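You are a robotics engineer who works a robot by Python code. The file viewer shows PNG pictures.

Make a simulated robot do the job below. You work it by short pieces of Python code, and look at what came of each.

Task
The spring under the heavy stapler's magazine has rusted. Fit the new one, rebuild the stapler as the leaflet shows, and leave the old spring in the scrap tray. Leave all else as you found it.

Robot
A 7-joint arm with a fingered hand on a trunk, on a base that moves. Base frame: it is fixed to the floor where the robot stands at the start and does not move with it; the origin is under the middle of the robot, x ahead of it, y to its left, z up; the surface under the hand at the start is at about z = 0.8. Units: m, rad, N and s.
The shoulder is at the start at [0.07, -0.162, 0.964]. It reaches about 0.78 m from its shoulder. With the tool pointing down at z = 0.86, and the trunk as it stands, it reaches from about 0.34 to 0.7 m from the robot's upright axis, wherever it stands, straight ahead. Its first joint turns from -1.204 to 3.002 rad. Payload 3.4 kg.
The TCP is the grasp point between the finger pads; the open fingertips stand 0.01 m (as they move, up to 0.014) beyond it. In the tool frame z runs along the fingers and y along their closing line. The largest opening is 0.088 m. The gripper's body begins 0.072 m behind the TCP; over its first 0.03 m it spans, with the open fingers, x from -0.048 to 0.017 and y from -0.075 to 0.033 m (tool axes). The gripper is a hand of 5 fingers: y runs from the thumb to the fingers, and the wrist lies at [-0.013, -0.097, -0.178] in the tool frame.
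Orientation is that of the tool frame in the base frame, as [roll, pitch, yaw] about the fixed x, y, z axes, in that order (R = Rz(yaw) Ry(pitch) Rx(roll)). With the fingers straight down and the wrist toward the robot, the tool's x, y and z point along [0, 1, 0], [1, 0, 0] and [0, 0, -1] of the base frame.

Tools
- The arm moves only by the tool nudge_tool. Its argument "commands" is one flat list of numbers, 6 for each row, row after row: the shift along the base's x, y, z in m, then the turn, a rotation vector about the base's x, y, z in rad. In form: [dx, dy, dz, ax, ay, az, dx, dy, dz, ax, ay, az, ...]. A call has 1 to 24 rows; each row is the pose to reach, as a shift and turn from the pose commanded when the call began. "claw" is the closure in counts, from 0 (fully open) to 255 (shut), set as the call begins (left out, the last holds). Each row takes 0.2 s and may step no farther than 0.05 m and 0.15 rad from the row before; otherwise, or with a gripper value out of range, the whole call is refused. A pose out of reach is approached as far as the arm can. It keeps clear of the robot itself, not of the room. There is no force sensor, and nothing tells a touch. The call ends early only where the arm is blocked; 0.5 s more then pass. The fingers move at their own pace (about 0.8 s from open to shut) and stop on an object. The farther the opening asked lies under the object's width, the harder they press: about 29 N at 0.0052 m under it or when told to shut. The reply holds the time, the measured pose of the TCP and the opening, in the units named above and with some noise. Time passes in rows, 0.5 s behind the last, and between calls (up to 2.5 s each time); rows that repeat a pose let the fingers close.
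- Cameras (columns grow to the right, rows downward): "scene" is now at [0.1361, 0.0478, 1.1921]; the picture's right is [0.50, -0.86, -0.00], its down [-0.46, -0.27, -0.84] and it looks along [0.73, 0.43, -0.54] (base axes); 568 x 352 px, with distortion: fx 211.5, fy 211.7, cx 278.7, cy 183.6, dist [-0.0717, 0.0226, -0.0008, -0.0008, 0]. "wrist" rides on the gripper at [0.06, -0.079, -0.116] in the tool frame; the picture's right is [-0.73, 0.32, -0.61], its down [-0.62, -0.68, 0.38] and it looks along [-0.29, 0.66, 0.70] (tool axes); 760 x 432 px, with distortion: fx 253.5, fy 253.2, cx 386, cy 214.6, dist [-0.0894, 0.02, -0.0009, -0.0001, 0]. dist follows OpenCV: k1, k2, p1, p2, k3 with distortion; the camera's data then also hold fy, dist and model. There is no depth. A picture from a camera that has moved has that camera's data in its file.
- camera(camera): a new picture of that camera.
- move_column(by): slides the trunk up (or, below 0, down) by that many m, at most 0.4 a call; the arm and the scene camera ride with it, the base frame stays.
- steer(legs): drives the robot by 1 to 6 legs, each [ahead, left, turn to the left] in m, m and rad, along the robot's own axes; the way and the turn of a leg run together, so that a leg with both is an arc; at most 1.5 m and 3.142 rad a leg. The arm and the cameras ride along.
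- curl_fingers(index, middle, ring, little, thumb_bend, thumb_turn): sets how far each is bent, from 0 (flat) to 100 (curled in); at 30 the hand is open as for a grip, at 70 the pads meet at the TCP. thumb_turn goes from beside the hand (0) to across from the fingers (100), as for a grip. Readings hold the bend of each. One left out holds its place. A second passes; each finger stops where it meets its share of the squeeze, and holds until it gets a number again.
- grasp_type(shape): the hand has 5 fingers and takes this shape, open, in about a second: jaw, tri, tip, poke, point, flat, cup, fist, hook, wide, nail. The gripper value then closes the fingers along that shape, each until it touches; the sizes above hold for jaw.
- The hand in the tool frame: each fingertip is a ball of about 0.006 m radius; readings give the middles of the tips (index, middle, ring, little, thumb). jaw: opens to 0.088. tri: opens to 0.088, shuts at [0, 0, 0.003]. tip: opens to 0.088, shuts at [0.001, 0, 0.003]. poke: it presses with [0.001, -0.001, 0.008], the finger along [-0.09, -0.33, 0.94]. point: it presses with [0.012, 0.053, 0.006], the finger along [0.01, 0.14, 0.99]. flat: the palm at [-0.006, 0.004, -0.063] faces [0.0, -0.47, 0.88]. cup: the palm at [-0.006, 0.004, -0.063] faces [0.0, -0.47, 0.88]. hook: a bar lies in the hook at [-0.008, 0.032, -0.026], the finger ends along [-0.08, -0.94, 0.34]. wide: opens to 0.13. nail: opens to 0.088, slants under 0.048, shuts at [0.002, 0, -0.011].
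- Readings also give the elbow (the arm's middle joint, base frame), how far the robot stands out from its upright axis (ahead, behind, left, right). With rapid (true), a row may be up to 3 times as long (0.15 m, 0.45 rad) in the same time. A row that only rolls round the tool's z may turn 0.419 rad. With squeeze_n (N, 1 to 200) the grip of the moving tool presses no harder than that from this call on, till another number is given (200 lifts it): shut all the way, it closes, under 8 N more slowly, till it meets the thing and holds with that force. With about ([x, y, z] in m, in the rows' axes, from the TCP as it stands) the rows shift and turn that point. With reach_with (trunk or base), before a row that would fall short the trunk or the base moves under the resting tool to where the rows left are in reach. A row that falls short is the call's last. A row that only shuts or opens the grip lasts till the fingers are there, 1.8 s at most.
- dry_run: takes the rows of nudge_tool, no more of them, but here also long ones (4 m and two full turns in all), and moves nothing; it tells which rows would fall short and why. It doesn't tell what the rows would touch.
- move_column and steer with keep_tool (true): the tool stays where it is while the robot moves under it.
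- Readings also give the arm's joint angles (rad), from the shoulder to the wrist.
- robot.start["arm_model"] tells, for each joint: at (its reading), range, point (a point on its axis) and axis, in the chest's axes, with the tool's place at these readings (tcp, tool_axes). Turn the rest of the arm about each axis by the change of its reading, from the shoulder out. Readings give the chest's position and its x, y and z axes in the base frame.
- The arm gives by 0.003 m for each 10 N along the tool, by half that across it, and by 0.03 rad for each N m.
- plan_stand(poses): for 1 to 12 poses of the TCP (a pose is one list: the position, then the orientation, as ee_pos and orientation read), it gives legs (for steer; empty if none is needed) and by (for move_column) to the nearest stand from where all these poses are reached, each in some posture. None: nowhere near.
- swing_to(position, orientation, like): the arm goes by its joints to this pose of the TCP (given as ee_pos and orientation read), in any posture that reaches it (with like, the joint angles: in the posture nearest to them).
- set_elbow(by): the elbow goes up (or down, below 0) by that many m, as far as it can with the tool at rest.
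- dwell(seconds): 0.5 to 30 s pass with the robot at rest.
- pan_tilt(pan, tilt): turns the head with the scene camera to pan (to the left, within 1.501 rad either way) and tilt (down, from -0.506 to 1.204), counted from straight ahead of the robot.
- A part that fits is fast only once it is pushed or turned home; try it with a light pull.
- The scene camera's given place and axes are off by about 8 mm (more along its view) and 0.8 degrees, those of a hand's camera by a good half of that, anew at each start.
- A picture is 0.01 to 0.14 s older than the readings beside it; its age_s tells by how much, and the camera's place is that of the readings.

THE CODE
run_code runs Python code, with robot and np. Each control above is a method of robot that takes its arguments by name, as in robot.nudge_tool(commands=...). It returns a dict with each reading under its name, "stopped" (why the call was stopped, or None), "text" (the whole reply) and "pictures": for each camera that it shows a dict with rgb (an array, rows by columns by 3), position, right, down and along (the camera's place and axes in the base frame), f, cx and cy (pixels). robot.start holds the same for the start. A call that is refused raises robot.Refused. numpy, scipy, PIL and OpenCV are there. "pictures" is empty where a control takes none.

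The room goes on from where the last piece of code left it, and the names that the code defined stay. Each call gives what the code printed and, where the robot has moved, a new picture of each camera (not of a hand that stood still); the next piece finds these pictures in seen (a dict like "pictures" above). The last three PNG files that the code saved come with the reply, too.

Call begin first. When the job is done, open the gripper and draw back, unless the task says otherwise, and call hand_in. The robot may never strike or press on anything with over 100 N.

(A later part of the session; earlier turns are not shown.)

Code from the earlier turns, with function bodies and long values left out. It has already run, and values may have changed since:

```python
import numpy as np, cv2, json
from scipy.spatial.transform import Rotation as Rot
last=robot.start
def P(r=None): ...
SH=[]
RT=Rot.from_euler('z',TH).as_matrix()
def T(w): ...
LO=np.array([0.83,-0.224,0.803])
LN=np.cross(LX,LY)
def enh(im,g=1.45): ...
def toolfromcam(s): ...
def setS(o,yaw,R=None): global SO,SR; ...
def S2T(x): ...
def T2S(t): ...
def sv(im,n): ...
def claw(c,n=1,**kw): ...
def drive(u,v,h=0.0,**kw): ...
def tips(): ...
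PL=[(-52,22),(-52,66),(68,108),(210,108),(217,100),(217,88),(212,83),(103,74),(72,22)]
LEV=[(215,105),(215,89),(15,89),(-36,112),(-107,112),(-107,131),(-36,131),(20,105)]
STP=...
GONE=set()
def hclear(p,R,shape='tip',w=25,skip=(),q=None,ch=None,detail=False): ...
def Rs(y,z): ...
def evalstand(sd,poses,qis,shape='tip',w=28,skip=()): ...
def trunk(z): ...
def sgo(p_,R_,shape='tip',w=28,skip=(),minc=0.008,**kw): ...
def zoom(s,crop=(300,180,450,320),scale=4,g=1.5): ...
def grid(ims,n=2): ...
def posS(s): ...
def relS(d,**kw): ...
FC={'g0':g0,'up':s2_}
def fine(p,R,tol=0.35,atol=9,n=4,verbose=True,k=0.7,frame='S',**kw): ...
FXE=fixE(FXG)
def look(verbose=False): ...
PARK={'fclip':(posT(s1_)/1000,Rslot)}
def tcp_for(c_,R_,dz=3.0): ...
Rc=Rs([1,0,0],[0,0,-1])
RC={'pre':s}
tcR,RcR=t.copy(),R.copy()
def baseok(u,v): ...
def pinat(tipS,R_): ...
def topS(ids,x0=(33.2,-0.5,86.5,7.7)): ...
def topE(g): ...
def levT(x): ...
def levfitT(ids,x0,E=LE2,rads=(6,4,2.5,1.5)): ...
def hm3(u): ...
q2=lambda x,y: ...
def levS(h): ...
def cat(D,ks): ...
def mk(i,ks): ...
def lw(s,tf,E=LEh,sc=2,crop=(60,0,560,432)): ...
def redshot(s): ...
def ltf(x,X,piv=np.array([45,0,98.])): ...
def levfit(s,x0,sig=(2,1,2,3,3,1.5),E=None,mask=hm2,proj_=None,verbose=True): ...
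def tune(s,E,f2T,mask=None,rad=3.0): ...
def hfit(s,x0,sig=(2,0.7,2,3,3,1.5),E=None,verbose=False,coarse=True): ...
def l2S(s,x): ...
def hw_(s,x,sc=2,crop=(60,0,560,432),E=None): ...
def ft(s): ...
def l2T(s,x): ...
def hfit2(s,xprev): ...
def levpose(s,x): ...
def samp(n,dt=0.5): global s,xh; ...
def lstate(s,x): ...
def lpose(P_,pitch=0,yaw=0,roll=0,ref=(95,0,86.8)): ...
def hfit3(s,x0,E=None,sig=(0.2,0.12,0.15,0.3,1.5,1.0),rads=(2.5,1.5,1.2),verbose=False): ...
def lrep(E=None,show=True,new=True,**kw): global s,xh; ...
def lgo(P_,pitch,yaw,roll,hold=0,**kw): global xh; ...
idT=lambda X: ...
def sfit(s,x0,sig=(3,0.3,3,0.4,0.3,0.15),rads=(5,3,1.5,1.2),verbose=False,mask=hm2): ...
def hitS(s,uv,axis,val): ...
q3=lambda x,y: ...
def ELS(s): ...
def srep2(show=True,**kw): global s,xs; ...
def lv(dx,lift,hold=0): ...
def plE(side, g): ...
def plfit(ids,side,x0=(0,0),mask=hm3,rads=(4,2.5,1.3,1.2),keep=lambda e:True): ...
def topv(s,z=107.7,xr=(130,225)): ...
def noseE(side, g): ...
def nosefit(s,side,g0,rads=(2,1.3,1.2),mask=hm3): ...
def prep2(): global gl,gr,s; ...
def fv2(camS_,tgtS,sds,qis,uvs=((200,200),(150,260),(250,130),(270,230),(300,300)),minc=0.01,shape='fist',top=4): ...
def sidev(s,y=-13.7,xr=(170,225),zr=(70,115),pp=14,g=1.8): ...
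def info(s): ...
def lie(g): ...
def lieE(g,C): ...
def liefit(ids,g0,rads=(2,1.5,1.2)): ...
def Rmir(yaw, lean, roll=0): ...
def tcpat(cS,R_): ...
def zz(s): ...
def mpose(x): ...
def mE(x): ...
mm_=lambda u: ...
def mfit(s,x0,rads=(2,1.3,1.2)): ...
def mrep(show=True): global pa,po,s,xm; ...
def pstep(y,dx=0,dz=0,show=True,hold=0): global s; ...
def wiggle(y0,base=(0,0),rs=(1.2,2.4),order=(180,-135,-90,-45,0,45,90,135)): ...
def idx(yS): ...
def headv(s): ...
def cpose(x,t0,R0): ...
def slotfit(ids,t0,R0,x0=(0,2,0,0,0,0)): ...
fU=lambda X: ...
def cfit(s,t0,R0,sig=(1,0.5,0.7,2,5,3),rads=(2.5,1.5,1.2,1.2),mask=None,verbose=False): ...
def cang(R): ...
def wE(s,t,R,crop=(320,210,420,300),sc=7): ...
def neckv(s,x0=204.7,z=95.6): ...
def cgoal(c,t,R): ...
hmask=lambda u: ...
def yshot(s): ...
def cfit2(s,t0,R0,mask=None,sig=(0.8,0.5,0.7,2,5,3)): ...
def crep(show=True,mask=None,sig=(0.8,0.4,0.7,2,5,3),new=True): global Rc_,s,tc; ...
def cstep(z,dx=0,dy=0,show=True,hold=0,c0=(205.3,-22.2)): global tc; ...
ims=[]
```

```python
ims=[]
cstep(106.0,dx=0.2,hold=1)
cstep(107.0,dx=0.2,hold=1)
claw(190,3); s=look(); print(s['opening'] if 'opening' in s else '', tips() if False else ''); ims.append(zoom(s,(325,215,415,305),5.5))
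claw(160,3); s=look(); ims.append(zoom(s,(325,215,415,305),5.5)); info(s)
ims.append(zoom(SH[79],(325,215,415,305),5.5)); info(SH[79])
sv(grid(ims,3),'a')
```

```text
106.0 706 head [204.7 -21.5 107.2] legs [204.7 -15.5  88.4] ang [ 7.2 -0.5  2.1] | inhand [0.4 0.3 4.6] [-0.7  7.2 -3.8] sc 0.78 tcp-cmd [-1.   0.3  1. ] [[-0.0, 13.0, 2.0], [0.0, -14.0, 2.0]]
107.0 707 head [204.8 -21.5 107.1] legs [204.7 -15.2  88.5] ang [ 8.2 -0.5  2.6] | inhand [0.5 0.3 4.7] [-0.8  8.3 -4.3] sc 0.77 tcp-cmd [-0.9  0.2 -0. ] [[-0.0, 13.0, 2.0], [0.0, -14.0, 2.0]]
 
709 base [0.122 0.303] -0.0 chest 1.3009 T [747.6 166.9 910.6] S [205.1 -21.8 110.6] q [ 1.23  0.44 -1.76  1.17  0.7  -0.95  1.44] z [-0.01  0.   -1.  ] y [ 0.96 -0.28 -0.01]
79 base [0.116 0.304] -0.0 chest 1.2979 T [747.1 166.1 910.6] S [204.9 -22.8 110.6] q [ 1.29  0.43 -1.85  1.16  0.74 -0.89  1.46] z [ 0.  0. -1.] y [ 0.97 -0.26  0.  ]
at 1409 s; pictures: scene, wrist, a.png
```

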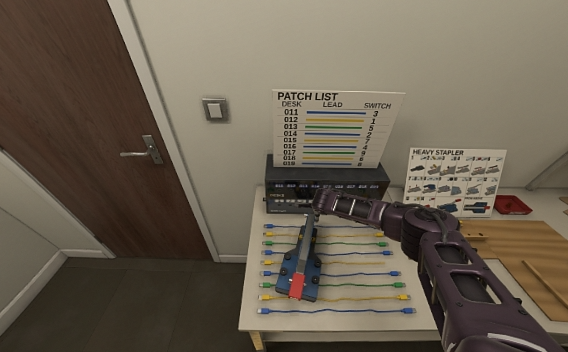

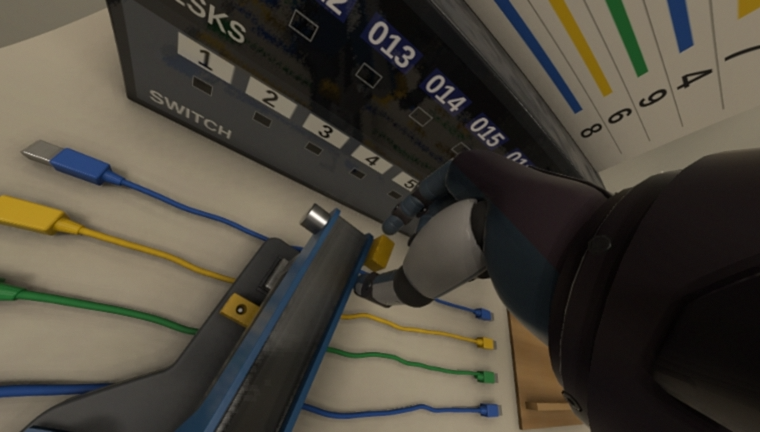

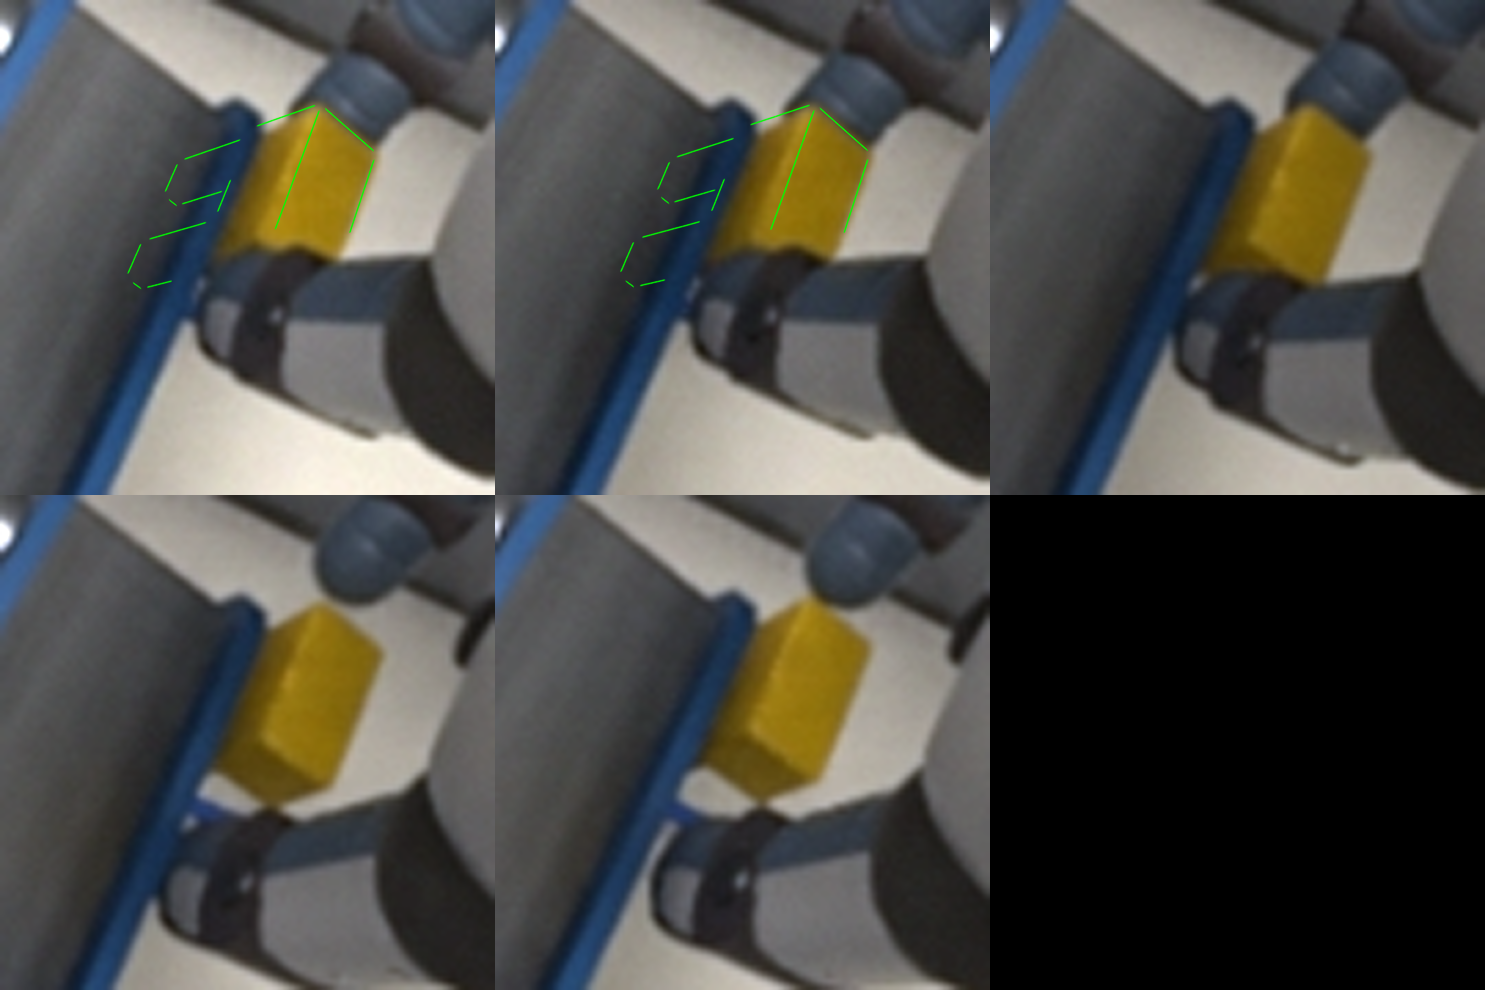

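```python
relS([0,-1,0]); relS([0,0,15]); relS([0,0,45]); GONE.discard('fclip')
s=look(); info(s)
for k,v in RC.items():
    print(k, type(v), v if not isinstance(v,dict) else v.get('id'))
for i in range(40,80):
    if i in SH if isinstance(SH,dict) else i<len(SH):
        try:
            if SH[i]['rgb'].shape[1]==760: info(SH[i])
        except Exception as e: print(i,e)
```

```text
at T [0.7482 0.1658 0.9095] err mm(T) [ 0.7  0.2 -2.3] ang [-0.004  0.001 -0.003] w 0.0335 q [1.234, 0.44, -1.758, 1.168, 0.698, -0.953, 1.445]
at T [0.7472 0.1655 0.9249] err mm(T) [-0.3 -0.1 -1.9] ang [-0.004 -0.    -0.003] w 0.0335 q [1.258, 0.461, -1.745, 1.213, 0.712, -0.986, 1.435]
at T [0.7477 0.1636 0.9715] err mm(T) [ 0.2 -1.9 -0.3] ang [-0.004 -0.    -0.003] w 0.0335 q [1.354, 0.508, -1.747, 1.325, 0.778, -1.066, 1.421]
710 base [0.122 0.303] -0.0 chest 1.3003 T [747.8 164.2 971.4] S [206.1 -24.4 171.4] q [ 1.35  0.51 -1.75  1.32  0.78 -1.07  1.42] z [-0.01  0.   -1.  ] y [ 0.96 -0.28 -0.01]
pre <class 'dict'> 198
g0 <class 'dict'> 199
up <class 'dict'> 204
slot_open <class 'dict'> 220
40 base [0.081 0.162] -0.0 chest 1.188 T [ 718.7  -34.4 1019. ] S [ 228.7 -223.8  219. ] q [ 0.98  0.9  -0.93  1.34  2.29 -0.62 -1.78] z [ 0.71  0.29 -0.64] y [0.1  0.86 0.5 ]
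41 base [0.081 0.162] -0.0 chest 1.1882 T [741.8 -62.1 969. ] S [ 258.1 -244.7  169. ] q [ 1.26  0.94 -1.5   1.32  2.22 -0.18 -0.8 ] z [ 0.47  0.28 -0.84] y [0.73 0.4  0.55]
42 base [0.081 0.162] -0.0 chest 1.1869 T [ 734.2  -69.3 1022.6] S [ 252.6 -253.7  222.6] q [ 1.54  0.91 -1.59  1.34  1.88 -0.64 -1.29] z [ 0.61 -0.12 -0.79] y [0.24 0.97 0.04]
43 base [0.081 0.162] -0.0 chest 1.1869 T [ 740.6   18.4 1019.8] S [ 236.3 -167.2  219.8] q [ 1.52  0.78 -1.61  1.36  1.83 -0.5  -0.86] z [ 0.5   0.05 -0.86] y [0.39 0.88 0.27]
44 base [0.081 0.162] -0.0 chest 1.1864 T [692.8  10.7 990.6] S [ 192.1 -186.9  190.6] q [ 1.77  0.76 -1.97  1.56  1.3  -0.7   0.81] z [ 0.03  0.11 -0.99] y [0.98 0.21 0.05]
45 base [0.081 0.162] -0.0 chest 1.1864 T [ 646.    24.6 1134.4] S [ 143.3 -185.4  334.4] q [ 2.15  0.72 -2.05  2.07  0.78 -1.15  0.79] z [ 0.5  -0.46 -0.73] y [0.79 0.58 0.18]
46 base [0.081 0.162] -0.0 chest 1.1875 T [ 616.3   65.7 1049.3] S [ 104.1 -153.3  249.3] q [ 1.96  0.61 -2.06  2.15  0.64 -1.29  1.13] z [ 0.42 -0.41 -0.81] y [0.85 0.5  0.18]
47 base [0.081 0.162] -0.0 chest 1.1856 T [739.3 132.8 959.8] S [205.9 -56.9 159.8] q [ 1.12  0.53 -1.46  1.    0.17  0.7   0.13] z [ 0.78  0.52 -0.34] y [-0.31  0.8   0.51]
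50 base [0.081 0.162] -0.0 chest 1.1876 T [ 392.1  183.4 1257.3] S [-142.7  -96.7  457.3] q [ 2.19  1.03 -1.92  2.31  0.46  0.38  2.04] z [-0.35  0.78 -0.51] y [0.44 0.62 0.65]
52 base [0.081 0.162] -0.0 chest 1.1876 T [ 392.1  183.5 1257.3] S [-142.7  -96.7  457.3] q [ 2.19  1.03 -1.92  2.31  0.46  0.38  2.04] z [-0.35  0.78 -0.51] y [0.44 0.62 0.65]
54 base [0.081 0.162] -0.0 chest 1.1876 T [ 392.1  183.4 1257.3] S [-142.7  -96.7  457.3] q [ 2.19  1.03 -1.92  2.31  0.46  0.38  2.04] z [-0.35  0.78 -0.51] y [0.44 0.62 0.65]
56 base [0.081 0.162] -0.0 chest 1.1876 T [ 392.1  183.4 1257.3] S [-142.7  -96.7  457.3] q [ 2.19  1.03 -1.92  2.31  0.46  0.38  2.04] z [-0.35  0.78 -0.51] y [0.44 0.62 0.65]
58 base [ 0.133 -0.22 ] -0.01 chest 1.1871 T [ 700.8 -515.7  943.8] S [ 334.3 -693.8  143.8] q [ 1.46  1.01 -1.69  1.76  0.7  -1.13  1.12] z [ 0.07 -0.21 -0.98] y [ 0.98 -0.16  0.1 ]
59 base [ 0.133 -0.22 ] -0.01 chest 1.183 T [ 753.9 -422.7  965.5] S [ 361.9 -590.3  165.5] q [ 1.71  0.47 -2.13  1.58  0.6  -1.42  1.29] z [ 0.16 -0.63 -0.76] y [ 0.97 -0.02  0.23]
60 base [ 0.133 -0.22 ] -0.01 chest 1.1878 T [ 758.4 -284.   918.9] S [ 330.8 -455.   118.9] q [ 1.58  0.37 -1.97  1.48  0.69 -1.02  1.13] z [ 0.2  -0.3  -0.93] y [0.95 0.3  0.11]
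61 base [ 0.133 -0.22 ] -0.01 chest 1.1842 T [ 699.8 -555.4  875.7] S [ 343.5 -732.4   75.7] q [ 1.44  0.97 -1.78  1.27  1.42 -0.94  1.38] z [-0.04  0.47 -0.88] y [ 0.6  -0.69 -0.4 ]
62 base [ 0.133 -0.22 ] -0.01 chest 1.1849 T [ 635.9 -647.   957.8] S [ 305.2 -837.3  157.8] q [ 1.72  1.16 -1.94  1.68  1.01 -1.18  0.04] z [-0.14 -0.66 -0.74] y [ 0.87  0.27 -0.41]
63 base [ 0.133 -0.22 ] -0.01 chest 1.1849 T [ 601.9 -776.9  925.3] S [ 305.4 -971.6  125.3] q [ 1.53  1.03 -1.8   0.77  1.45 -1.26  0.13] z [-0.54 -0.05 -0.84] y [ 0.77 -0.43 -0.47]
64 base [0.107 0.026] 0.0 chest 1.1901 T [612.4 225.  990.3] S [ 59.6  -0.2 190.3] q [ 1.66  0.   -1.8   1.26  1.79 -0.74 -0.1 ] z [ 0.  0. -1.] y [0.26 0.97 0.  ]
65 base [0.107 0.026] 0.0 chest 1.1861 T [608.3 226.  876.5] S [55.4 -0.3 76.5] q [ 1.42 -0.04 -1.83  1.15  1.63 -0.64 -0.16] z [-0.  0. -1.] y [0.25 0.97 0.  ]
66 base [0.107 0.026] 0.0 chest 1.1867 T [607.8 225.5 876.4] S [55.1 -0.9 76.4] q [ 1.4  -0.03 -1.8   1.15  1.61 -0.66 -0.17] z [-0.  0. -1.] y [ 0.25  0.97 -0.  ]
67 base [0.107 0.026] 0.0 chest 1.1873 T [609.1 225.8 881. ] S [56.3 -0.3 81. ] q [ 1.41 -0.03 -1.79  1.16  1.61 -0.67 -0.16] z [-0.01 -0.   -1.  ] y [ 0.25  0.97 -0.  ]
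68 base [0.107 0.026] 0.0 chest 1.1873 T [608.6 225.9 991.2] S [ 55.7  -0.4 191.2] q [ 1.59  0.02 -1.66  1.27  1.66 -0.84 -0.08] z [-0.  0. -1.] y [0.25 0.97 0.  ]
69 base [0.116 0.304] -0.0 chest 1.2976 T [750.1 166.9 991.6] S [207.6 -21.2 191.6] q [ 1.44  0.5  -1.81  1.33  0.85 -1.04  1.4 ] z [-0. -0. -1.] y [ 0.97 -0.26 -0.  ]
70 base [0.116 0.304] -0.0 chest 1.2943 T [738.8 131.4 948.7] S [205.8 -58.4 148.7] q [ 1.38  0.57 -1.86  1.34  0.79 -0.93  1.43] z [-0. -0. -1.] y [ 0.97 -0.25 -0.  ]
71 base [0.116 0.304] -0.0 chest 1.2959 T [737.5 120.7 939.3] S [207.2 -69.1 139.3] q [ 1.19  0.79 -1.74  1.28  0.93 -0.22  1.46] z [ 0.15  0.58 -0.8 ] y [ 0.97 -0.26 -0.  ]
72 base [0.116 0.304] -0.0 chest 1.2972 T [749.2 168.  927.7] S [206.4 -20.3 127.7] q [ 1.31  0.45 -1.82  1.2   0.75 -0.93  1.44] z [ 0.    0.01 -1.  ] y [ 0.97 -0.26  0.  ]
73 base [0.116 0.304] -0.0 chest 1.2972 T [746.8 167.1 927.8] S [204.4 -21.8 127.8] q [ 1.31  0.45 -1.82  1.21  0.75 -0.94  1.44] z [ 0. -0. -1.] y [ 0.97 -0.26  0.  ]
74 base [0.116 0.304] -0.0 chest 1.2972 T [746.8 164.8 928.4] S [205.  -24.1 128.4] q [ 1.31  0.46 -1.82  1.22  0.75 -0.94  1.44] z [ 0. -0. -1.] y [ 0.97 -0.26  0.  ]
75 base [0.116 0.304] -0.0 chest 1.2972 T [747.2 166.1 928. ] S [205.  -22.7 128. ] q [ 1.31  0.45 -1.82  1.21  0.75 -0.94  1.44] z [ 0. -0. -1.] y [ 0.97 -0.26  0.  ]
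76 base [0.116 0.304] -0.0 chest 1.2979 T [747.5 167.5 910.7] S [204.9 -21.3 110.7] q [ 1.29  0.43 -1.85  1.16  0.75 -0.89  1.45] z [-0.  0. -1.] y [ 0.97 -0.25 -0.  ]
77 base [0.116 0.304] -0.0 chest 1.2979 T [747.6 166.2 910.9] S [205.4 -22.5 110.9] q [ 1.29  0.43 -1.85  1.16  0.75 -0.89  1.44] z [-0. -0. -1.] y [ 0.97 -0.25 -0.  ]
78 base [0.116 0.304] -0.0 chest 1.2979 T [748.2 166.9 909.3] S [205.8 -21.7 109.3] q [ 1.28  0.42 -1.85  1.15  0.74 -0.89  1.45] z [ 0.  0. -1.] y [ 0.97 -0.26 -0.  ]
79 base [0.116 0.304] -0.0 chest 1.2979 T [747.1 166.1 910.6] S [204.9 -22.8 110.6] q [ 1.29  0.43 -1.85  1.16  0.74 -0.89  1.46] z [ 0.  0. -1.] y [ 0.97 -0.26  0.  ]
at 1411 s; pictures: scene, wrist
```

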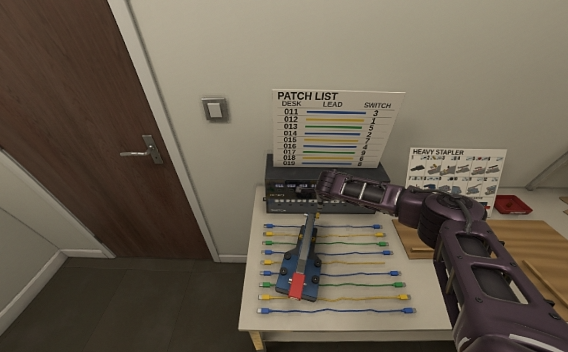

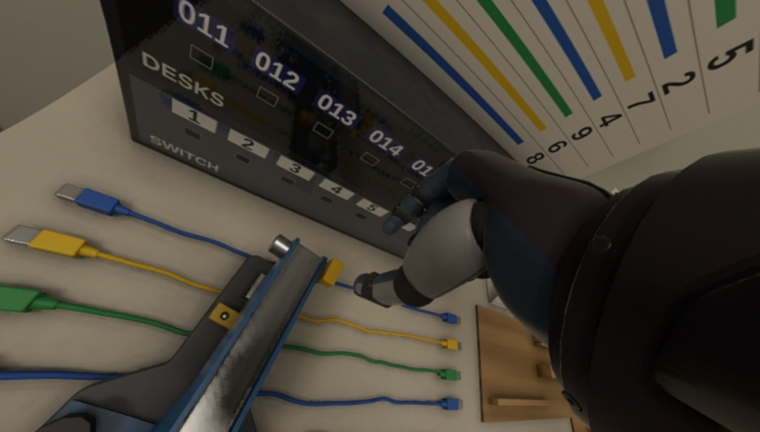

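```python
def poseof(s):
    tp,tR=toolfromcam(s); return T(tp),RT.T@tR
p71,R71=poseof(SH[71]); p70,R70=poseof(SH[70])
print(hclear(p71,R71,'tip',33,detail=True))
sgo(p70+[0,0,0.02],Rc,w=33)
sgo(p71,R71,w=33)
s=fine(p71,R71,tol=0.7,n=2)
sv(grid([zoom(s,(250,170,430,330),4),zoom(SH[71],(250,170,430,330),4)]),'a')
sv(grid([enh(SH[47]['rgb'],1.5),enh(SH[198]['rgb'],1.5),enh(SH[199]['rgb'],1.5),enh(SH[204]['rgb'],1.5)]),'b')
for i in (198,199,204,219,220): info(SH[i])
```

```text
{'fclip': np.float64(40.8), 'plR': np.float64(54.4), 'lever': np.float64(59.5), 'mag': np.float64(68.8)}
at T [0.7392 0.1296 0.9664] err mm(T) [ 0.4 -1.8 -2.3] ang [ 0.002  0.    -0.005] w 0.0335 q [1.34, 0.611, -1.744, 1.388, 0.756, -1.014, 1.382]
at T [0.7377 0.1206 0.9386] err mm(T) [ 0.2 -0.1 -0.7] ang [ 0.007 -0.003  0.002] w 0.0335 q [1.115, 0.806, -1.644, 1.292, 0.935, -0.243, 1.398]
 fine 711 n 105 errS [ 0.45 -1.   -0.77] [ 3.3 -0.4  2.3]
 fine 712 n 103 errS [-0.69 -0.33 -0.61] [ 2.2 -0.7  3.1]
198 base [-0.001  0.304] 0.0 chest 1.2459 T [518.2 226.9 867.2] S [-31.9 -22.4  67.2] q [ 1.23  0.61 -1.86  1.8   0.44 -1.13  1.92] z [ 0.04  0.17 -0.98] y [ 0.97 -0.25 -0.  ]
199 base [-0.001  0.304] 0.0 chest 1.2453 T [518.1 227.2 867.3] S [-32.1 -22.2  67.3] q [ 1.23  0.61 -1.86  1.8   0.44 -1.13  1.92] z [ 0.04  0.17 -0.99] y [ 0.97 -0.25 -0.  ]
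204 base [-0.001  0.304] 0.0 chest 1.2464 T [517.4 226.3 933.5] S [-32.5 -23.2 133.5] q [ 1.36  0.66 -1.8   1.94  0.58 -1.23  1.87] z [ 0.04  0.17 -0.98] y [ 0.97 -0.25 -0.  ]
219 base [ 0.135 -0.515] 0.68 chest 1.1815 T [ 772.6 -446.4  837.1] S [ 386.  -608.4   37.1] q [ 1.23  0.92 -1.64  0.82  2.37 -1.04 -1.29] z [-0.15 -0.01 -0.99] y [-0.01  1.   -0.01]
220 base [ 0.135 -0.515] 0.68 chest 1.1815 T [ 772.5 -446.4  837.1] S [ 386.  -608.4   37.1] q [ 1.23  0.92 -1.64  0.82  2.37 -1.04 -1.29] z [-0.15 -0.01 -0.99] y [-0.01  1.   -0.01]
at 1415 s; pictures: scene, wrist, a.png, b.png
```

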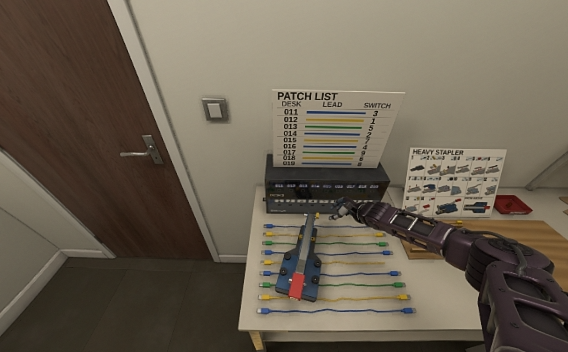

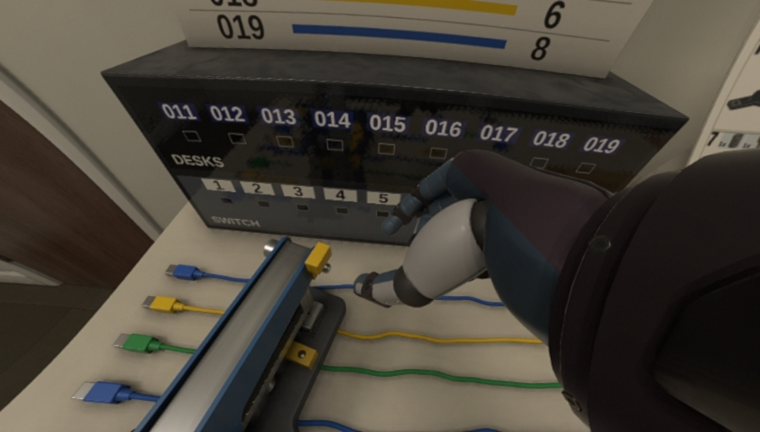

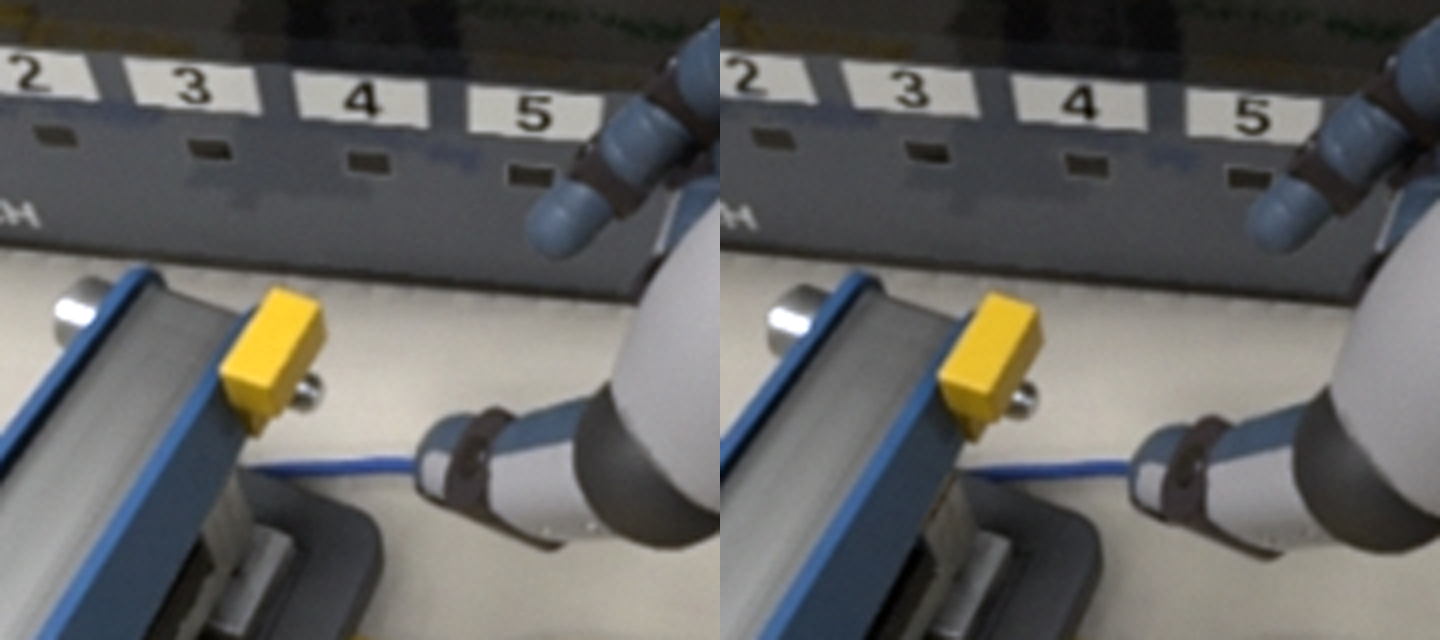

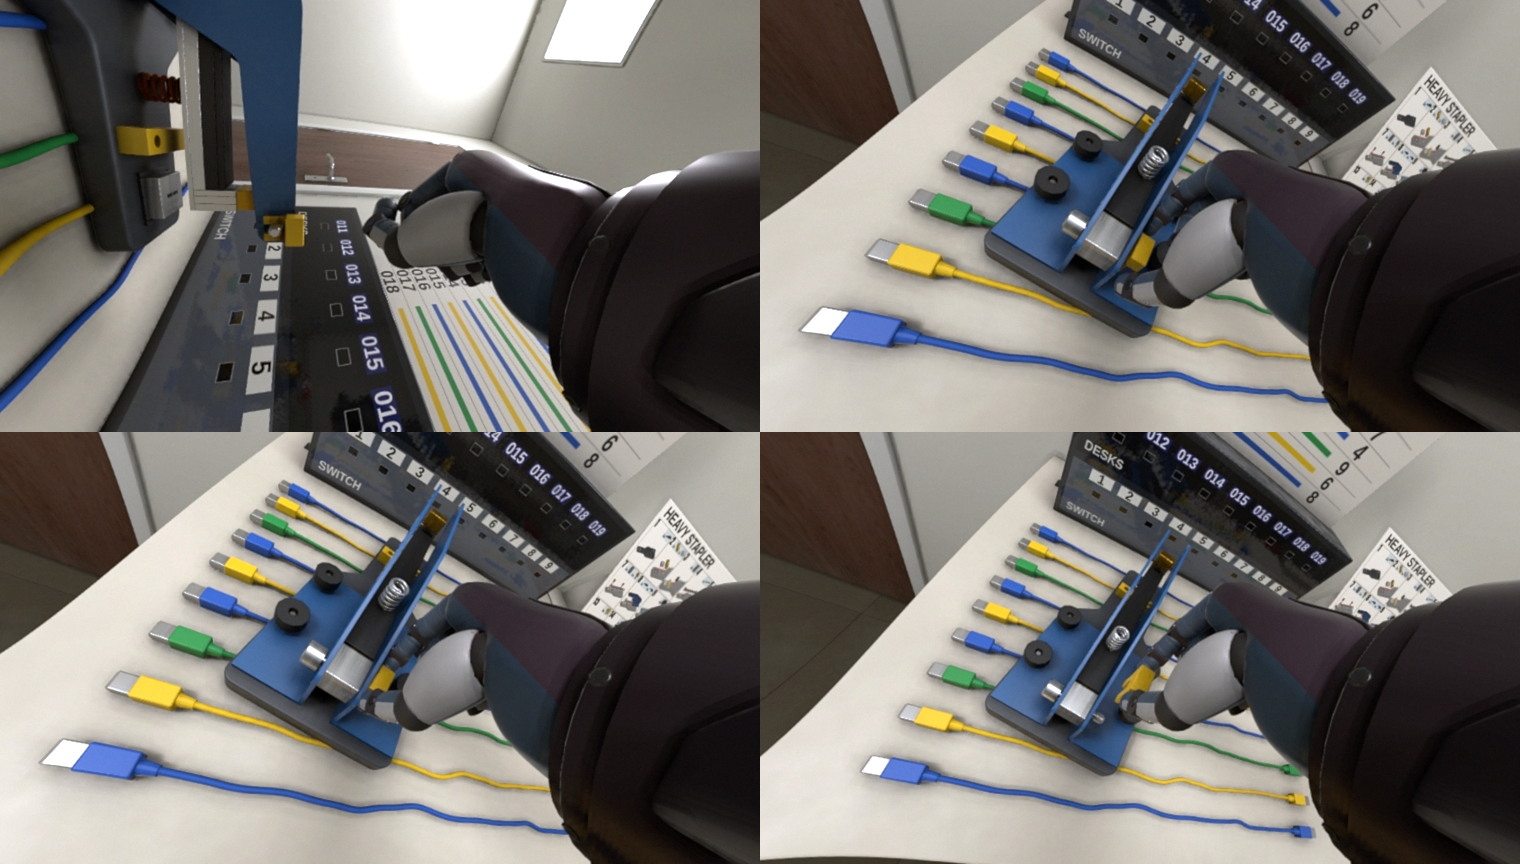

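```python
def Rlean(a,b=0):
    # clip-relative: lean a about S x (hand outward to -y), pitch b about S y
    R0=Rs([1,0,0],[0,np.sin(np.radians(a)),-np.cos(np.radians(a))])
    return SR@Rot.from_euler('y',b,degrees=True).as_matrix()@SR.T@R0
camT=np.array([0.06,-0.079,-0.116])
def los(p,R,tgt):
    c=T2S(p+R@camT); X=c+(np.array(tgt)-c)*np.linspace(0,0.97,120)[:,None]
    return min((STP[k](X).min().round(1),k) for k in('lever','plR'))
for a in (8.5,15,20,25,30,35,40,45):
    R_=Rlean(a); out=[]
    for z in (64.4,80):
        p_=tcp_for([-32.3,-22.0,z],R_)
        print(a,z,hclear(p_,R_,'tip',23,detail=True,skip=('rclip',)),hclear(p_,R_,'tip',33,detail=True,skip=('rclip',)) if z<70 else '', 'los head',los(p_,R_,[-32,-22,z+6]),'neck',los(p_,R_,[-32,-18.5,55]))
print(LEV,PL)
```

```text
8.5 64.4 {'plR': np.float64(0.7), 'lever': np.float64(2.3), 'mag': np.float64(5.0), 'plL': np.float64(26.9)} {'plR': np.float64(0.7), 'lever': np.float64(2.3), 'mag': np.float64(5.0), 'plL': np.float64(26.7)} los head (np.float64(-8.2), 'lever') neck (np.float64(-8.0), 'lever')
8.5 80 {'lever': np.float64(2.3), 'plR': np.float64(2.4), 'mag': np.float64(13.4), 'plL': np.float64(27.8)}  los head (np.float64(-6.1), 'lever') neck (np.float64(-7.9), 'lever')
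15 64.4 {'plR': np.float64(1.1), 'mag': np.float64(5.0), 'lever': np.float64(7.0), 'plL': np.float64(27.1)} {'plR': np.float64(1.4), 'mag': np.float64(5.0), 'lever': np.float64(6.9), 'plL': np.float64(27.3)} los head (np.float64(-5.2), 'lever') neck (np.float64(-8.4), 'lever')
15 80 {'plR': np.float64(2.4), 'lever': np.float64(6.0), 'mag': np.float64(13.4), 'plL': np.float64(27.8)}  los head (np.float64(-2.6), 'lever') neck (np.float64(-7.5), 'lever')
20 64.4 {'plR': np.float64(1.1), 'mag': np.float64(5.0), 'lever': np.float64(9.7), 'plL': np.float64(27.1)} {'plR': np.float64(1.4), 'mag': np.float64(5.0), 'lever': np.float64(9.6), 'plL': np.float64(27.3)} los head (np.float64(-1.0), 'lever') neck (np.float64(-3.4), 'lever')
20 80 {'plR': np.float64(2.4), 'lever': np.float64(7.6), 'mag': np.float64(13.4), 'plL': np.float64(27.8)}  los head (np.float64(0.8), 'lever') neck (np.float64(-2.9), 'lever')
25 64.4 {'plR': np.float64(1.1), 'mag': np.float64(5.0), 'lever': np.float64(12.3), 'plL': np.float64(27.1)} {'plR': np.float64(1.4), 'mag': np.float64(5.0), 'lever': np.float64(12.1), 'plL': np.float64(27.3)} los head (np.float64(4.1), 'lever') neck (np.float64(2.2), 'lever')
25 80 {'plR': np.float64(2.4), 'lever': np.float64(9.1), 'mag': np.float64(13.4), 'plL': np.float64(27.8)}  los head (np.float64(4.6), 'lever') neck (np.float64(2.2), 'lever')
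30 64.4 {'plR': np.float64(1.1), 'mag': np.float64(5.0), 'lever': np.float64(14.8), 'plL': np.float64(27.1)} {'plR': np.float64(1.4), 'mag': np.float64(5.0), 'lever': np.float64(14.2), 'plL': np.float64(27.3)} los head (np.float64(8.4), 'lever') neck (np.float64(4.2), 'plR')
30 80 {'plR': np.float64(2.4), 'lever': np.float64(10.5), 'mag': np.float64(13.4), 'plL': np.float64(27.8)}  los head (np.float64(7.5), 'lever') neck (np.float64(4.2), 'plR')
35 64.4 {'plR': np.float64(1.1), 'mag': np.float64(5.0), 'lever': np.float64(16.9), 'plL': np.float64(27.1)} {'plR': np.float64(1.4), 'mag': np.float64(5.0), 'lever': np.float64(16.2), 'plL': np.float64(27.3)} los head (np.float64(9.6), 'plR') neck (np.float64(4.6), 'plR')
35 80 {'plR': np.float64(2.4), 'lever': np.float64(11.4), 'mag': np.float64(13.4), 'plL': np.float64(27.8)}  los head (np.float64(9.7), 'lever') neck (np.float64(4.6), 'plR')
40 64.4 {'plR': np.float64(1.1), 'mag': np.float64(5.0), 'lever': np.float64(18.9), 'plL': np.float64(27.1)} {'plR': np.float64(1.4), 'mag': np.float64(5.0), 'lever': np.float64(18.3), 'plL': np.float64(27.3)} los head (np.float64(9.8), 'plR') neck (np.float64(4.9), 'plR')
40 80 {'plR': np.float64(2.4), 'lever': np.float64(12.4), 'mag': np.float64(13.4), 'plL': np.float64(27.8)}  los head (np.float64(11.8), 'lever') neck (np.float64(4.9), 'plR')
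45 64.4 {'plR': np.float64(1.1), 'mag': np.float64(5.0), 'lever': np.float64(21.0), 'nuts': np.float64(25.7)} {'plR': np.float64(1.4), 'mag': np.float64(5.0), 'lever': np.float64(19.8), 'nuts': np.float64(25.7)} los head (np.float64(10.1), 'plR') neck (np.float64(5.3), 'plR')
45 80 {'plR': np.float64(2.4), 'lever': np.float64(13.3), 'mag': np.float64(13.4), 'plL': np.float64(27.8)}  los head (np.float64(13.8), 'lever') neck (np.float64(5.3), 'plR')
[(214, 102.5), (214, 86.5), (15, 86.5), (-35, 111.5), (-107, 111.5), (-107, 122), (-31, 121.5), (20, 102.5)] [(-52, 22), (-52, 62), (68, 106.5), (210, 106.5), (217, 100), (217, 88), (212, 82), (103, 74), (73, 22)]
at 1415 s; pictures: none, as the robot has not moved
```

```python
print(LO,LN,FXE)
def Rslot(a): 
    z=np.array([-np.sin(np.radians(a)),0,-np.cos(np.radians(a))]); y=np.array([0,1.,0]); return np.array([np.cross(y,z),y,z]).T
hc=PARK['rclip']['p']+PARK['rclip']['R']@tcR/1000; print(hc)
for a in (8.5,20,25,30,35):
    R_=Rslot(a); p_=hc+[0,0,0.0]-R_@[0,0,0.002]
    print(a,p_.round(4),hclear(p_,R_,'tip',33,detail=True,skip=('clip2',)),hclear(p_+[0,0,0.04],R_,'tip',33,detail=True,skip=('clip2',)))
```

```text
[ 0.83  -0.224  0.803] [-0.8519  0.      0.5237] [[[ 760.3608 -461.7495  826.1711]
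  [ 760.4839 -435.7257  826.1711]]

 [[ 760.4839 -435.7257  826.1711]
  [ 760.6071 -409.7018  826.1711]]

 [[ 760.6071 -409.7018  826.1711]
  [ 760.7302 -383.678   826.1711]]

 [[ 766.4546 -461.7495  826.1711]
  [ 766.5777 -435.7257  826.1711]]

 [[ 766.5777 -435.7257  826.1711]
  [ 766.7009 -409.7018  826.1711]]

 [[ 766.7009 -409.7018  826.1711]
  [ 766.824  -383.678   826.1711]]

 [[ 761.2565 -462.6495  826.1711]
  [ 765.5503 -462.6495  826.1711]]

 [[ 761.6345 -382.778   826.1711]
  [ 765.9283 -382.778   826.1711]]

 [[ 770.3622 -461.7495  826.1711]
  [ 770.4853 -435.7257  826.1711]]

 [[ 770.4853 -435.7257  826.1711]
  [ 770.6084 -409.7018  826.1711]]

 [[ 770.6084 -409.7018  826.1711]
  [ 770.7316 -383.678   826.1711]]

 [[ 782.3461 -461.7495  826.1711]
  [ 782.4693 -435.7257  826.1711]]

 [[ 782.4693 -435.7257  826.1711]
  [ 782.5924 -409.7018  826.1711]]

 [[ 782.5924 -409.7018  826.1711]
  [ 782.7156 -383.678   826.1711]]

 [[ 771.2579 -462.6495  826.1711]
  [ 781.4419 -462.6495  826.1711]]

 [[ 771.6359 -382.778   826.1711]
  [ 781.8198 -382.778   826.1711]]

 [[ 698.0591 -511.7063  835.5114]
  [ 698.1806 -486.0109  835.5114]]

 [[ 698.1806 -486.0109  835.5114]
  [ 698.3022 -460.3156  835.5114]]

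 [[ 698.3022 -460.3156  835.5114]
  [ 698.4238 -434.6202  835.5114]]

 [[ 698.4238 -434.6202  835.5114]
  [ 698.5454 -408.9249  835.5114]]

 [[ 698.5454 -408.9249  835.5114]
  [ 698.667  -383.2296  835.5114]]

 [[ 722.0701 -511.7063  835.5114]
  [ 722.1917 -486.0109  835.5114]]

 [[ 722.1917 -486.0109  835.5114]
  [ 722.3133 -460.3156  835.5114]]

 [[ 722.3133 -460.3156  835.5114]
  [ 722.4349 -434.6202  835.5114]]

 [[ 722.4349 -434.6202  835.5114]
  [ 722.5565 -408.9249  835.5114]]

 [[ 722.5565 -408.9249  835.5114]
  [ 722.678  -383.2296  835.5114]]

 [[ 698.9548 -512.6063  835.5114]
  [ 721.1658 -512.6063  835.5114]]

 [[ 699.5713 -382.3296  835.5114]
  [ 721.7823 -382.3296  835.5114]]

 [[ 714.9131 -402.321   835.5114]
  [ 714.3327 -400.1159  835.5114]]

 [[ 714.3327 -400.1159  835.5114]
  [ 712.726  -398.5016  835.5114]]

 [[ 712.726  -398.5016  835.5114]
  [ 710.5237 -397.9107  835.5114]]

 [[ 710.5237 -397.9107  835.5114]
  [ 708.3158 -398.5016  835.5114]]

 [[ 708.3158 -398.5016  835.5114]
  [ 706.6938 -400.1159  835.5114]]

 [[ 706.6938 -400.1159  835.5114]
  [ 706.0925 -402.321   835.5114]]

 [[ 706.0925 -402.321   835.5114]
  [ 706.673  -404.5262  835.5114]]

 [[ 706.673  -404.5262  835.5114]
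  [ 708.2796 -406.1404  835.5114]]

 [[ 708.2796 -406.1404  835.5114]
  [ 710.4819 -406.7313  835.5114]]

 [[ 710.4819 -406.7313  835.5114]
  [ 712.6899 -406.1404  835.5114]]

 [[ 712.6899 -406.1404  835.5114]
  [ 714.3118 -404.5262  835.5114]]

 [[ 714.3118 -404.5262  835.5114]
  [ 714.9131 -402.321   835.5114]]

 [[ 714.7003 -447.2992  835.5114]
  [ 714.1198 -445.0941  835.5114]]

 [[ 714.1198 -445.0941  835.5114]
  [ 712.5132 -443.4798  835.5114]]

 [[ 712.5132 -443.4798  835.5114]
  [ 710.3108 -442.8889  835.5114]]

 [[ 710.3108 -442.8889  835.5114]
  [ 708.1029 -443.4798  835.5114]]

 [[ 708.1029 -443.4798  835.5114]
  [ 706.481  -445.0941  835.5114]]

 [[ 706.481  -445.0941  835.5114]
  [ 705.8797 -447.2992  835.5114]]

 [[ 705.8797 -447.2992  835.5114]
  [ 706.4601 -449.5044  835.5114]]

 [[ 706.4601 -449.5044  835.5114]
  [ 708.0668 -451.1186  835.5114]]

 [[ 708.0668 -451.1186  835.5114]
  [ 710.2691 -451.7095  835.5114]]

 [[ 710.2691 -451.7095  835.5114]
  [ 712.477  -451.1186  835.5114]]

 [[ 712.477  -451.1186  835.5114]
  [ 714.099  -449.5044  835.5114]]

 [[ 714.099  -449.5044  835.5114]
  [ 714.7003 -447.2992  835.5114]]

 [[ 717.5707 -497.5266  835.5114]
  [ 716.5812 -493.7674  835.5114]]

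 [[ 716.5812 -493.7674  835.5114]
  [ 713.8423 -491.0155  835.5114]]

 [[ 713.8423 -491.0155  835.5114]
  [ 710.0879 -490.0082  835.5114]]

 [[ 710.0879 -490.0082  835.5114]
  [ 706.3239 -491.0155  835.5114]]

 [[ 706.3239 -491.0155  835.5114]
  [ 703.5589 -493.7674  835.5114]]

 [[ 703.5589 -493.7674  835.5114]
  [ 702.5339 -497.5266  835.5114]]

 [[ 702.5339 -497.5266  835.5114]
  [ 703.5234 -501.2858  835.5114]]

 [[ 703.5234 -501.2858  835.5114]
  [ 706.2623 -504.0378  835.5114]]

 [[ 706.2623 -504.0378  835.5114]
  [ 710.0167 -505.045   835.5114]]

 [[ 710.0167 -505.045   835.5114]
  [ 713.7807 -504.0378  835.5114]]

 [[ 713.7807 -504.0378  835.5114]
  [ 716.5457 -501.2858  835.5114]]

 [[ 716.5457 -501.2858  835.5114]
  [ 717.5707 -497.5266  835.5114]]]
[ 0.7715 -0.4464  0.8351]
8.5 [ 0.7717 -0.4464  0.8371] {'slot': np.float64(2.2), 'board': np.float64(20.7), 'table': np.float64(25.7), 'block': np.float64(41.8)} {'slot': np.float64(42.1), 'block': np.float64(55.1), 'board': np.float64(60.7), 'leaf': np.float64(63.4)}
20 [ 0.7721 -0.4464  0.837 ] {'slot': np.float64(2.2), 'board': np.float64(20.7), 'table': np.float64(25.7), 'leaf': np.float64(32.8)} {'slot': np.float64(42.1), 'leaf': np.float64(53.7), 'block': np.float64(54.9), 'board': np.float64(60.7)}
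25 [ 0.7723 -0.4464  0.837 ] {'slot': np.float64(2.2), 'board': np.float64(20.7), 'table': np.float64(25.7), 'leaf': np.float64(26.4)} {'slot': np.float64(42.2), 'leaf': np.float64(47.4), 'block': np.float64(54.9), 'board': np.float64(60.7)}
30 [ 0.7725 -0.4464  0.8369] {'slot': np.float64(2.3), 'leaf': np.float64(10.7), 'board': np.float64(20.8), 'table': np.float64(25.8)} {'leaf': np.float64(31.6), 'slot': np.float64(42.2), 'block': np.float64(54.9), 'board': np.float64(60.8)}
35 [ 0.7726 -0.4464  0.8368] {'leaf': np.float64(-5.0), 'slot': np.float64(2.3), 'board': np.float64(20.8), 'table': np.float64(25.8)} {'leaf': np.float64(16.0), 'slot': np.float64(42.3), 'block': np.float64(54.8), 'board': np.float64(60.8)}
at 1415 s; pictures: none, as the robot has not moved
```

```python
q_s=np.array([1.23,0.92,-1.64,0.82,2.37,-1.04,-1.29])
for a in (15,20,25):
    R_=Rslot(a); p_=hc-R_@[0,0,0.002]
    res=[]
    for u in (0.135,0.16,0.18):
        for v in (-0.45,-0.52,-0.6,-0.68):
            for h in (0.68,0.9,1.1,1.3):
                if not baseok(u,v): continue
                for z in (1.05,1.12,1.19):
                    m,qs=evalstand((u,v,h,z),[(p_,R_),(p_+[0,0,0.05],R_)],[q_s])
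                    res.append((m,(u,v,h,z),qs))
    res.sort(key=lambda x:-x[0])
    for m,sd,qs in res[:5]: print(a,round(m,2),sd,None if not qs else qs[0].round(2))
print({k:last[k] for k in last if 'stand' in k or 'ahead' in k})
```

```text
15 0.27 (0.135, -0.6, 1.1, 1.19) [ 0.86  1.19 -1.25  0.67  2.45 -1.14 -1.29]
15 0.25 (0.135, -0.68, 1.3, 1.19) [ 0.71  1.21 -1.05  0.52  2.45 -1.16 -1.27]
15 0.25 (0.135, -0.68, 1.1, 1.12) [ 1.29  1.13 -1.63  0.72  2.45 -1.13 -1.08]
15 0.23 (0.135, -0.68, 1.3, 1.12) [ 0.97  1.41 -1.34  0.81  2.5  -1.12 -1.12]
15 0.23 (0.135, -0.6, 0.9, 1.12) [ 1.36  1.05 -1.71  0.79  2.46 -1.15 -1.13]
20 0.11 (0.135, -0.6, 1.3, 1.12) [ 0.76  1.52 -1.33  0.75  2.75 -1.26 -1.29]
20 0.1 (0.135, -0.68, 1.3, 1.12) [ 0.96  1.32 -1.26  0.6   2.48 -1.29 -1.14]
20 0.1 (0.135, -0.6, 1.1, 1.12) [ 1.14  1.27 -1.48  0.73  2.49 -1.28 -1.16]
20 0.09 (0.135, -0.68, 1.1, 1.12) [ 1.25  1.01 -1.54  0.44  2.47 -1.32 -1.13]
20 0.08 (0.135, -0.6, 0.9, 1.12) [ 1.31  0.95 -1.64  0.55  2.48 -1.32 -1.16]
25 -1.02 (0.135, -0.6, 1.1, 1.05) None
25 -1.02 (0.135, -0.6, 1.1, 1.12) None
25 -1.02 (0.135, -0.68, 1.3, 1.05) None
25 -1.03 (0.135, -0.6, 1.3, 1.05) None
25 -1.03 (0.135, -0.6, 1.3, 1.12) None
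{'stands out': [0.654, 0.261, 0.261, 0.431]}
at 1415 s; pictures: none, as the robot has not moved
```

```python
q_r=np.array([1.23,0.61,-1.86,1.8,0.44,-1.13,1.92])
for a in (20,28):
    R_=Rlean(a); p_=tcp_for([-32.3,-22.0,64.4],R_)
    for sd in [(0.0,0.30,0,1.25),(0.0,0.30,0,1.19),(0.0,0.36,0,1.25),(-0.03,0.33,0,1.2),(0.0,0.25,0,1.25),(0.05,0.33,0,1.25)]:
        m,qs=evalstand(sd,[(p_,R_),(p_+[0,0,0.07],R_)],[q_r]); print(a,sd,round(m,2),None if not qs else qs[0].round(2))
```

```text
20 (0.0, 0.3, 0, 1.25) 0.39 [ 1.17  0.68 -1.83  1.78  0.33 -0.94  2.03]
20 (0.0, 0.3, 0, 1.19) 0.38 [ 1.39  0.71 -1.92  1.92  0.47 -1.    2.05]
20 (0.0, 0.36, 0, 1.25) 0.45 [ 1.19  0.83 -1.85  1.79  0.33 -0.81  1.97]
20 (-0.03, 0.33, 0, 1.2) 0.44 [ 1.31  0.76 -1.81  1.78  0.52 -0.89  1.88]
20 (0.0, 0.25, 0, 1.25) 0.35 [ 1.23  0.52 -1.91  1.74  0.35 -1.01  2.14]
20 (0.05, 0.33, 0, 1.25) 0.34 [ 1.16  0.82 -1.89  1.98  0.21 -0.99  2.12]
28 (0.0, 0.3, 0, 1.25) 0.45 [ 1.11  0.74 -1.78  1.78  0.22 -0.8   2.12]
28 (0.0, 0.3, 0, 1.19) 0.43 [ 1.24  0.8  -1.77  1.93  0.38 -0.9   2.05]
28 (0.0, 0.36, 0, 1.25) 0.45 [ 1.12  0.88 -1.8   1.77  0.23 -0.65  2.08]
28 (-0.03, 0.33, 0, 1.2) 0.45 [ 1.25  0.81 -1.78  1.78  0.44 -0.74  1.96]
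28 (0.0, 0.25, 0, 1.25) 0.41 [ 1.1   0.6  -1.77  1.75  0.23 -0.9   2.15]
28 (0.05, 0.33, 0, 1.25) 0.36 [ 1.07  0.89 -1.82  1.97  0.1  -0.84  2.19]
at 1415 s; pictures: none, as the robot has not moved
```

```python
Rr=Rlean(27)
sgo(S2T([200,-75,220]),Rr,w=33)
drive(0.0,0.30,0)
print(T2S(T(P())), last['chest position'])
trunk(1.25)
p_=tcp_for([-32.3,-40,150],Rr)
sgo(p_,Rr,w=33)
s=look(); info(s)
```

```text
at T [0.7286 0.1171 1.0208] err mm(T) [-0.4  0.2  0.8] ang [-0.002  0.002 -0.005] w 0.0335 q [1.318, 0.895, -1.632, 1.564, 0.916, -0.642, 1.414]
base [-0.002  0.294  0.003] stopped None tcp [0.6069 0.1146 1.0195]
[  82.548  -108.3178  219.5   ] [-0.0916, 0.2801, 1.3022]
chest 1.2507 tcp [0.6073 0.1138 0.9684] None
at T [0.5105 0.2081 0.9549] err mm(T) [-2.5 -0.6  2.2] ang [ 0.002  0.003 -0.003] w 0.0335 q [1.157, 0.869, -1.571, 2.019, 0.473, -0.997, 1.881]
713 base [-0.002  0.294] 0.0 chest 1.2502 T [511.5 207.3 954.3] S [-33.4 -43.1 154.3] q [ 1.16  0.87 -1.57  2.02  0.47 -1.    1.88] z [ 0.11  0.44 -0.89] y [ 0.97 -0.26 -0.  ]
at 1420 s; pictures: scene, wrist
```

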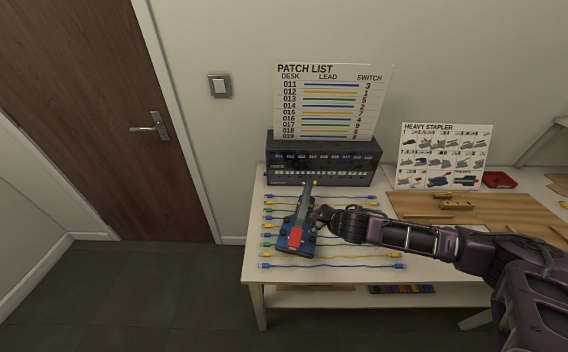

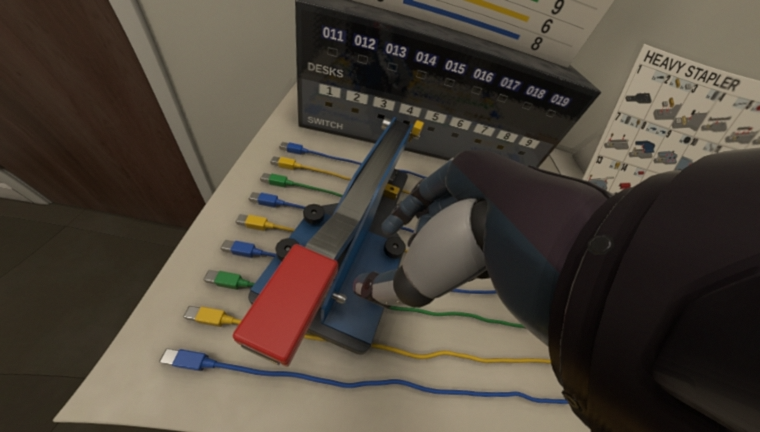

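```python
p_=tcp_for([-32.3,-30,92],Rr)
sgo(p_,Rr,w=33); s=fine(p_,Rr,tol=0.8,n=2); s1=s
p_=tcp_for([-32.3,-24,80],Rr)
sgo(p_,Rr,w=33,minc=0.003); s=fine(p_,Rr,tol=0.8,n=2); s2=s
sv(grid([zoom(s1,(290,200,420,330),6),zoom(s2,(290,200,420,330),6)]),'a')
sv(grid([neckv(s1,-32,52.6),neckv(s2,-32,52.6),neckv(SH[204],-32,52.6)],3),'b')
```

```text
at T [0.5145 0.2163 0.8929] err mm(T) [-1.  -2.1 -1.8] ang [ 0.     0.006 -0.002] w 0.0335 q [1.019, 0.791, -1.573, 1.874, 0.328, -0.909, 1.918]
 fine 714 n 193 errS [ 0.05 -2.25 -1.26] [-0.6  3.3 -2.2]
 fine 715 n 191 errS [-0.69 -0.46  0.68] [-1.7  3.6 -2.1]
at T [0.5155 0.2268 0.883 ] err mm(T) [-1.6  2.6  0.3] ang [ 0.     0.002 -0.003] w 0.0335 q [1.012, 0.754, -1.593, 1.841, 0.298, -0.906, 1.948]
 fine 716 n 195 errS [-1.67  0.77  0.4 ] [-1.3  4.8 -2. ]
 fine 717 n 179 errS [0.19 0.53 0.63] [-1.2  3.9 -1.8]
at 1424 s; pictures: scene, wrist, a.png, b.png
```

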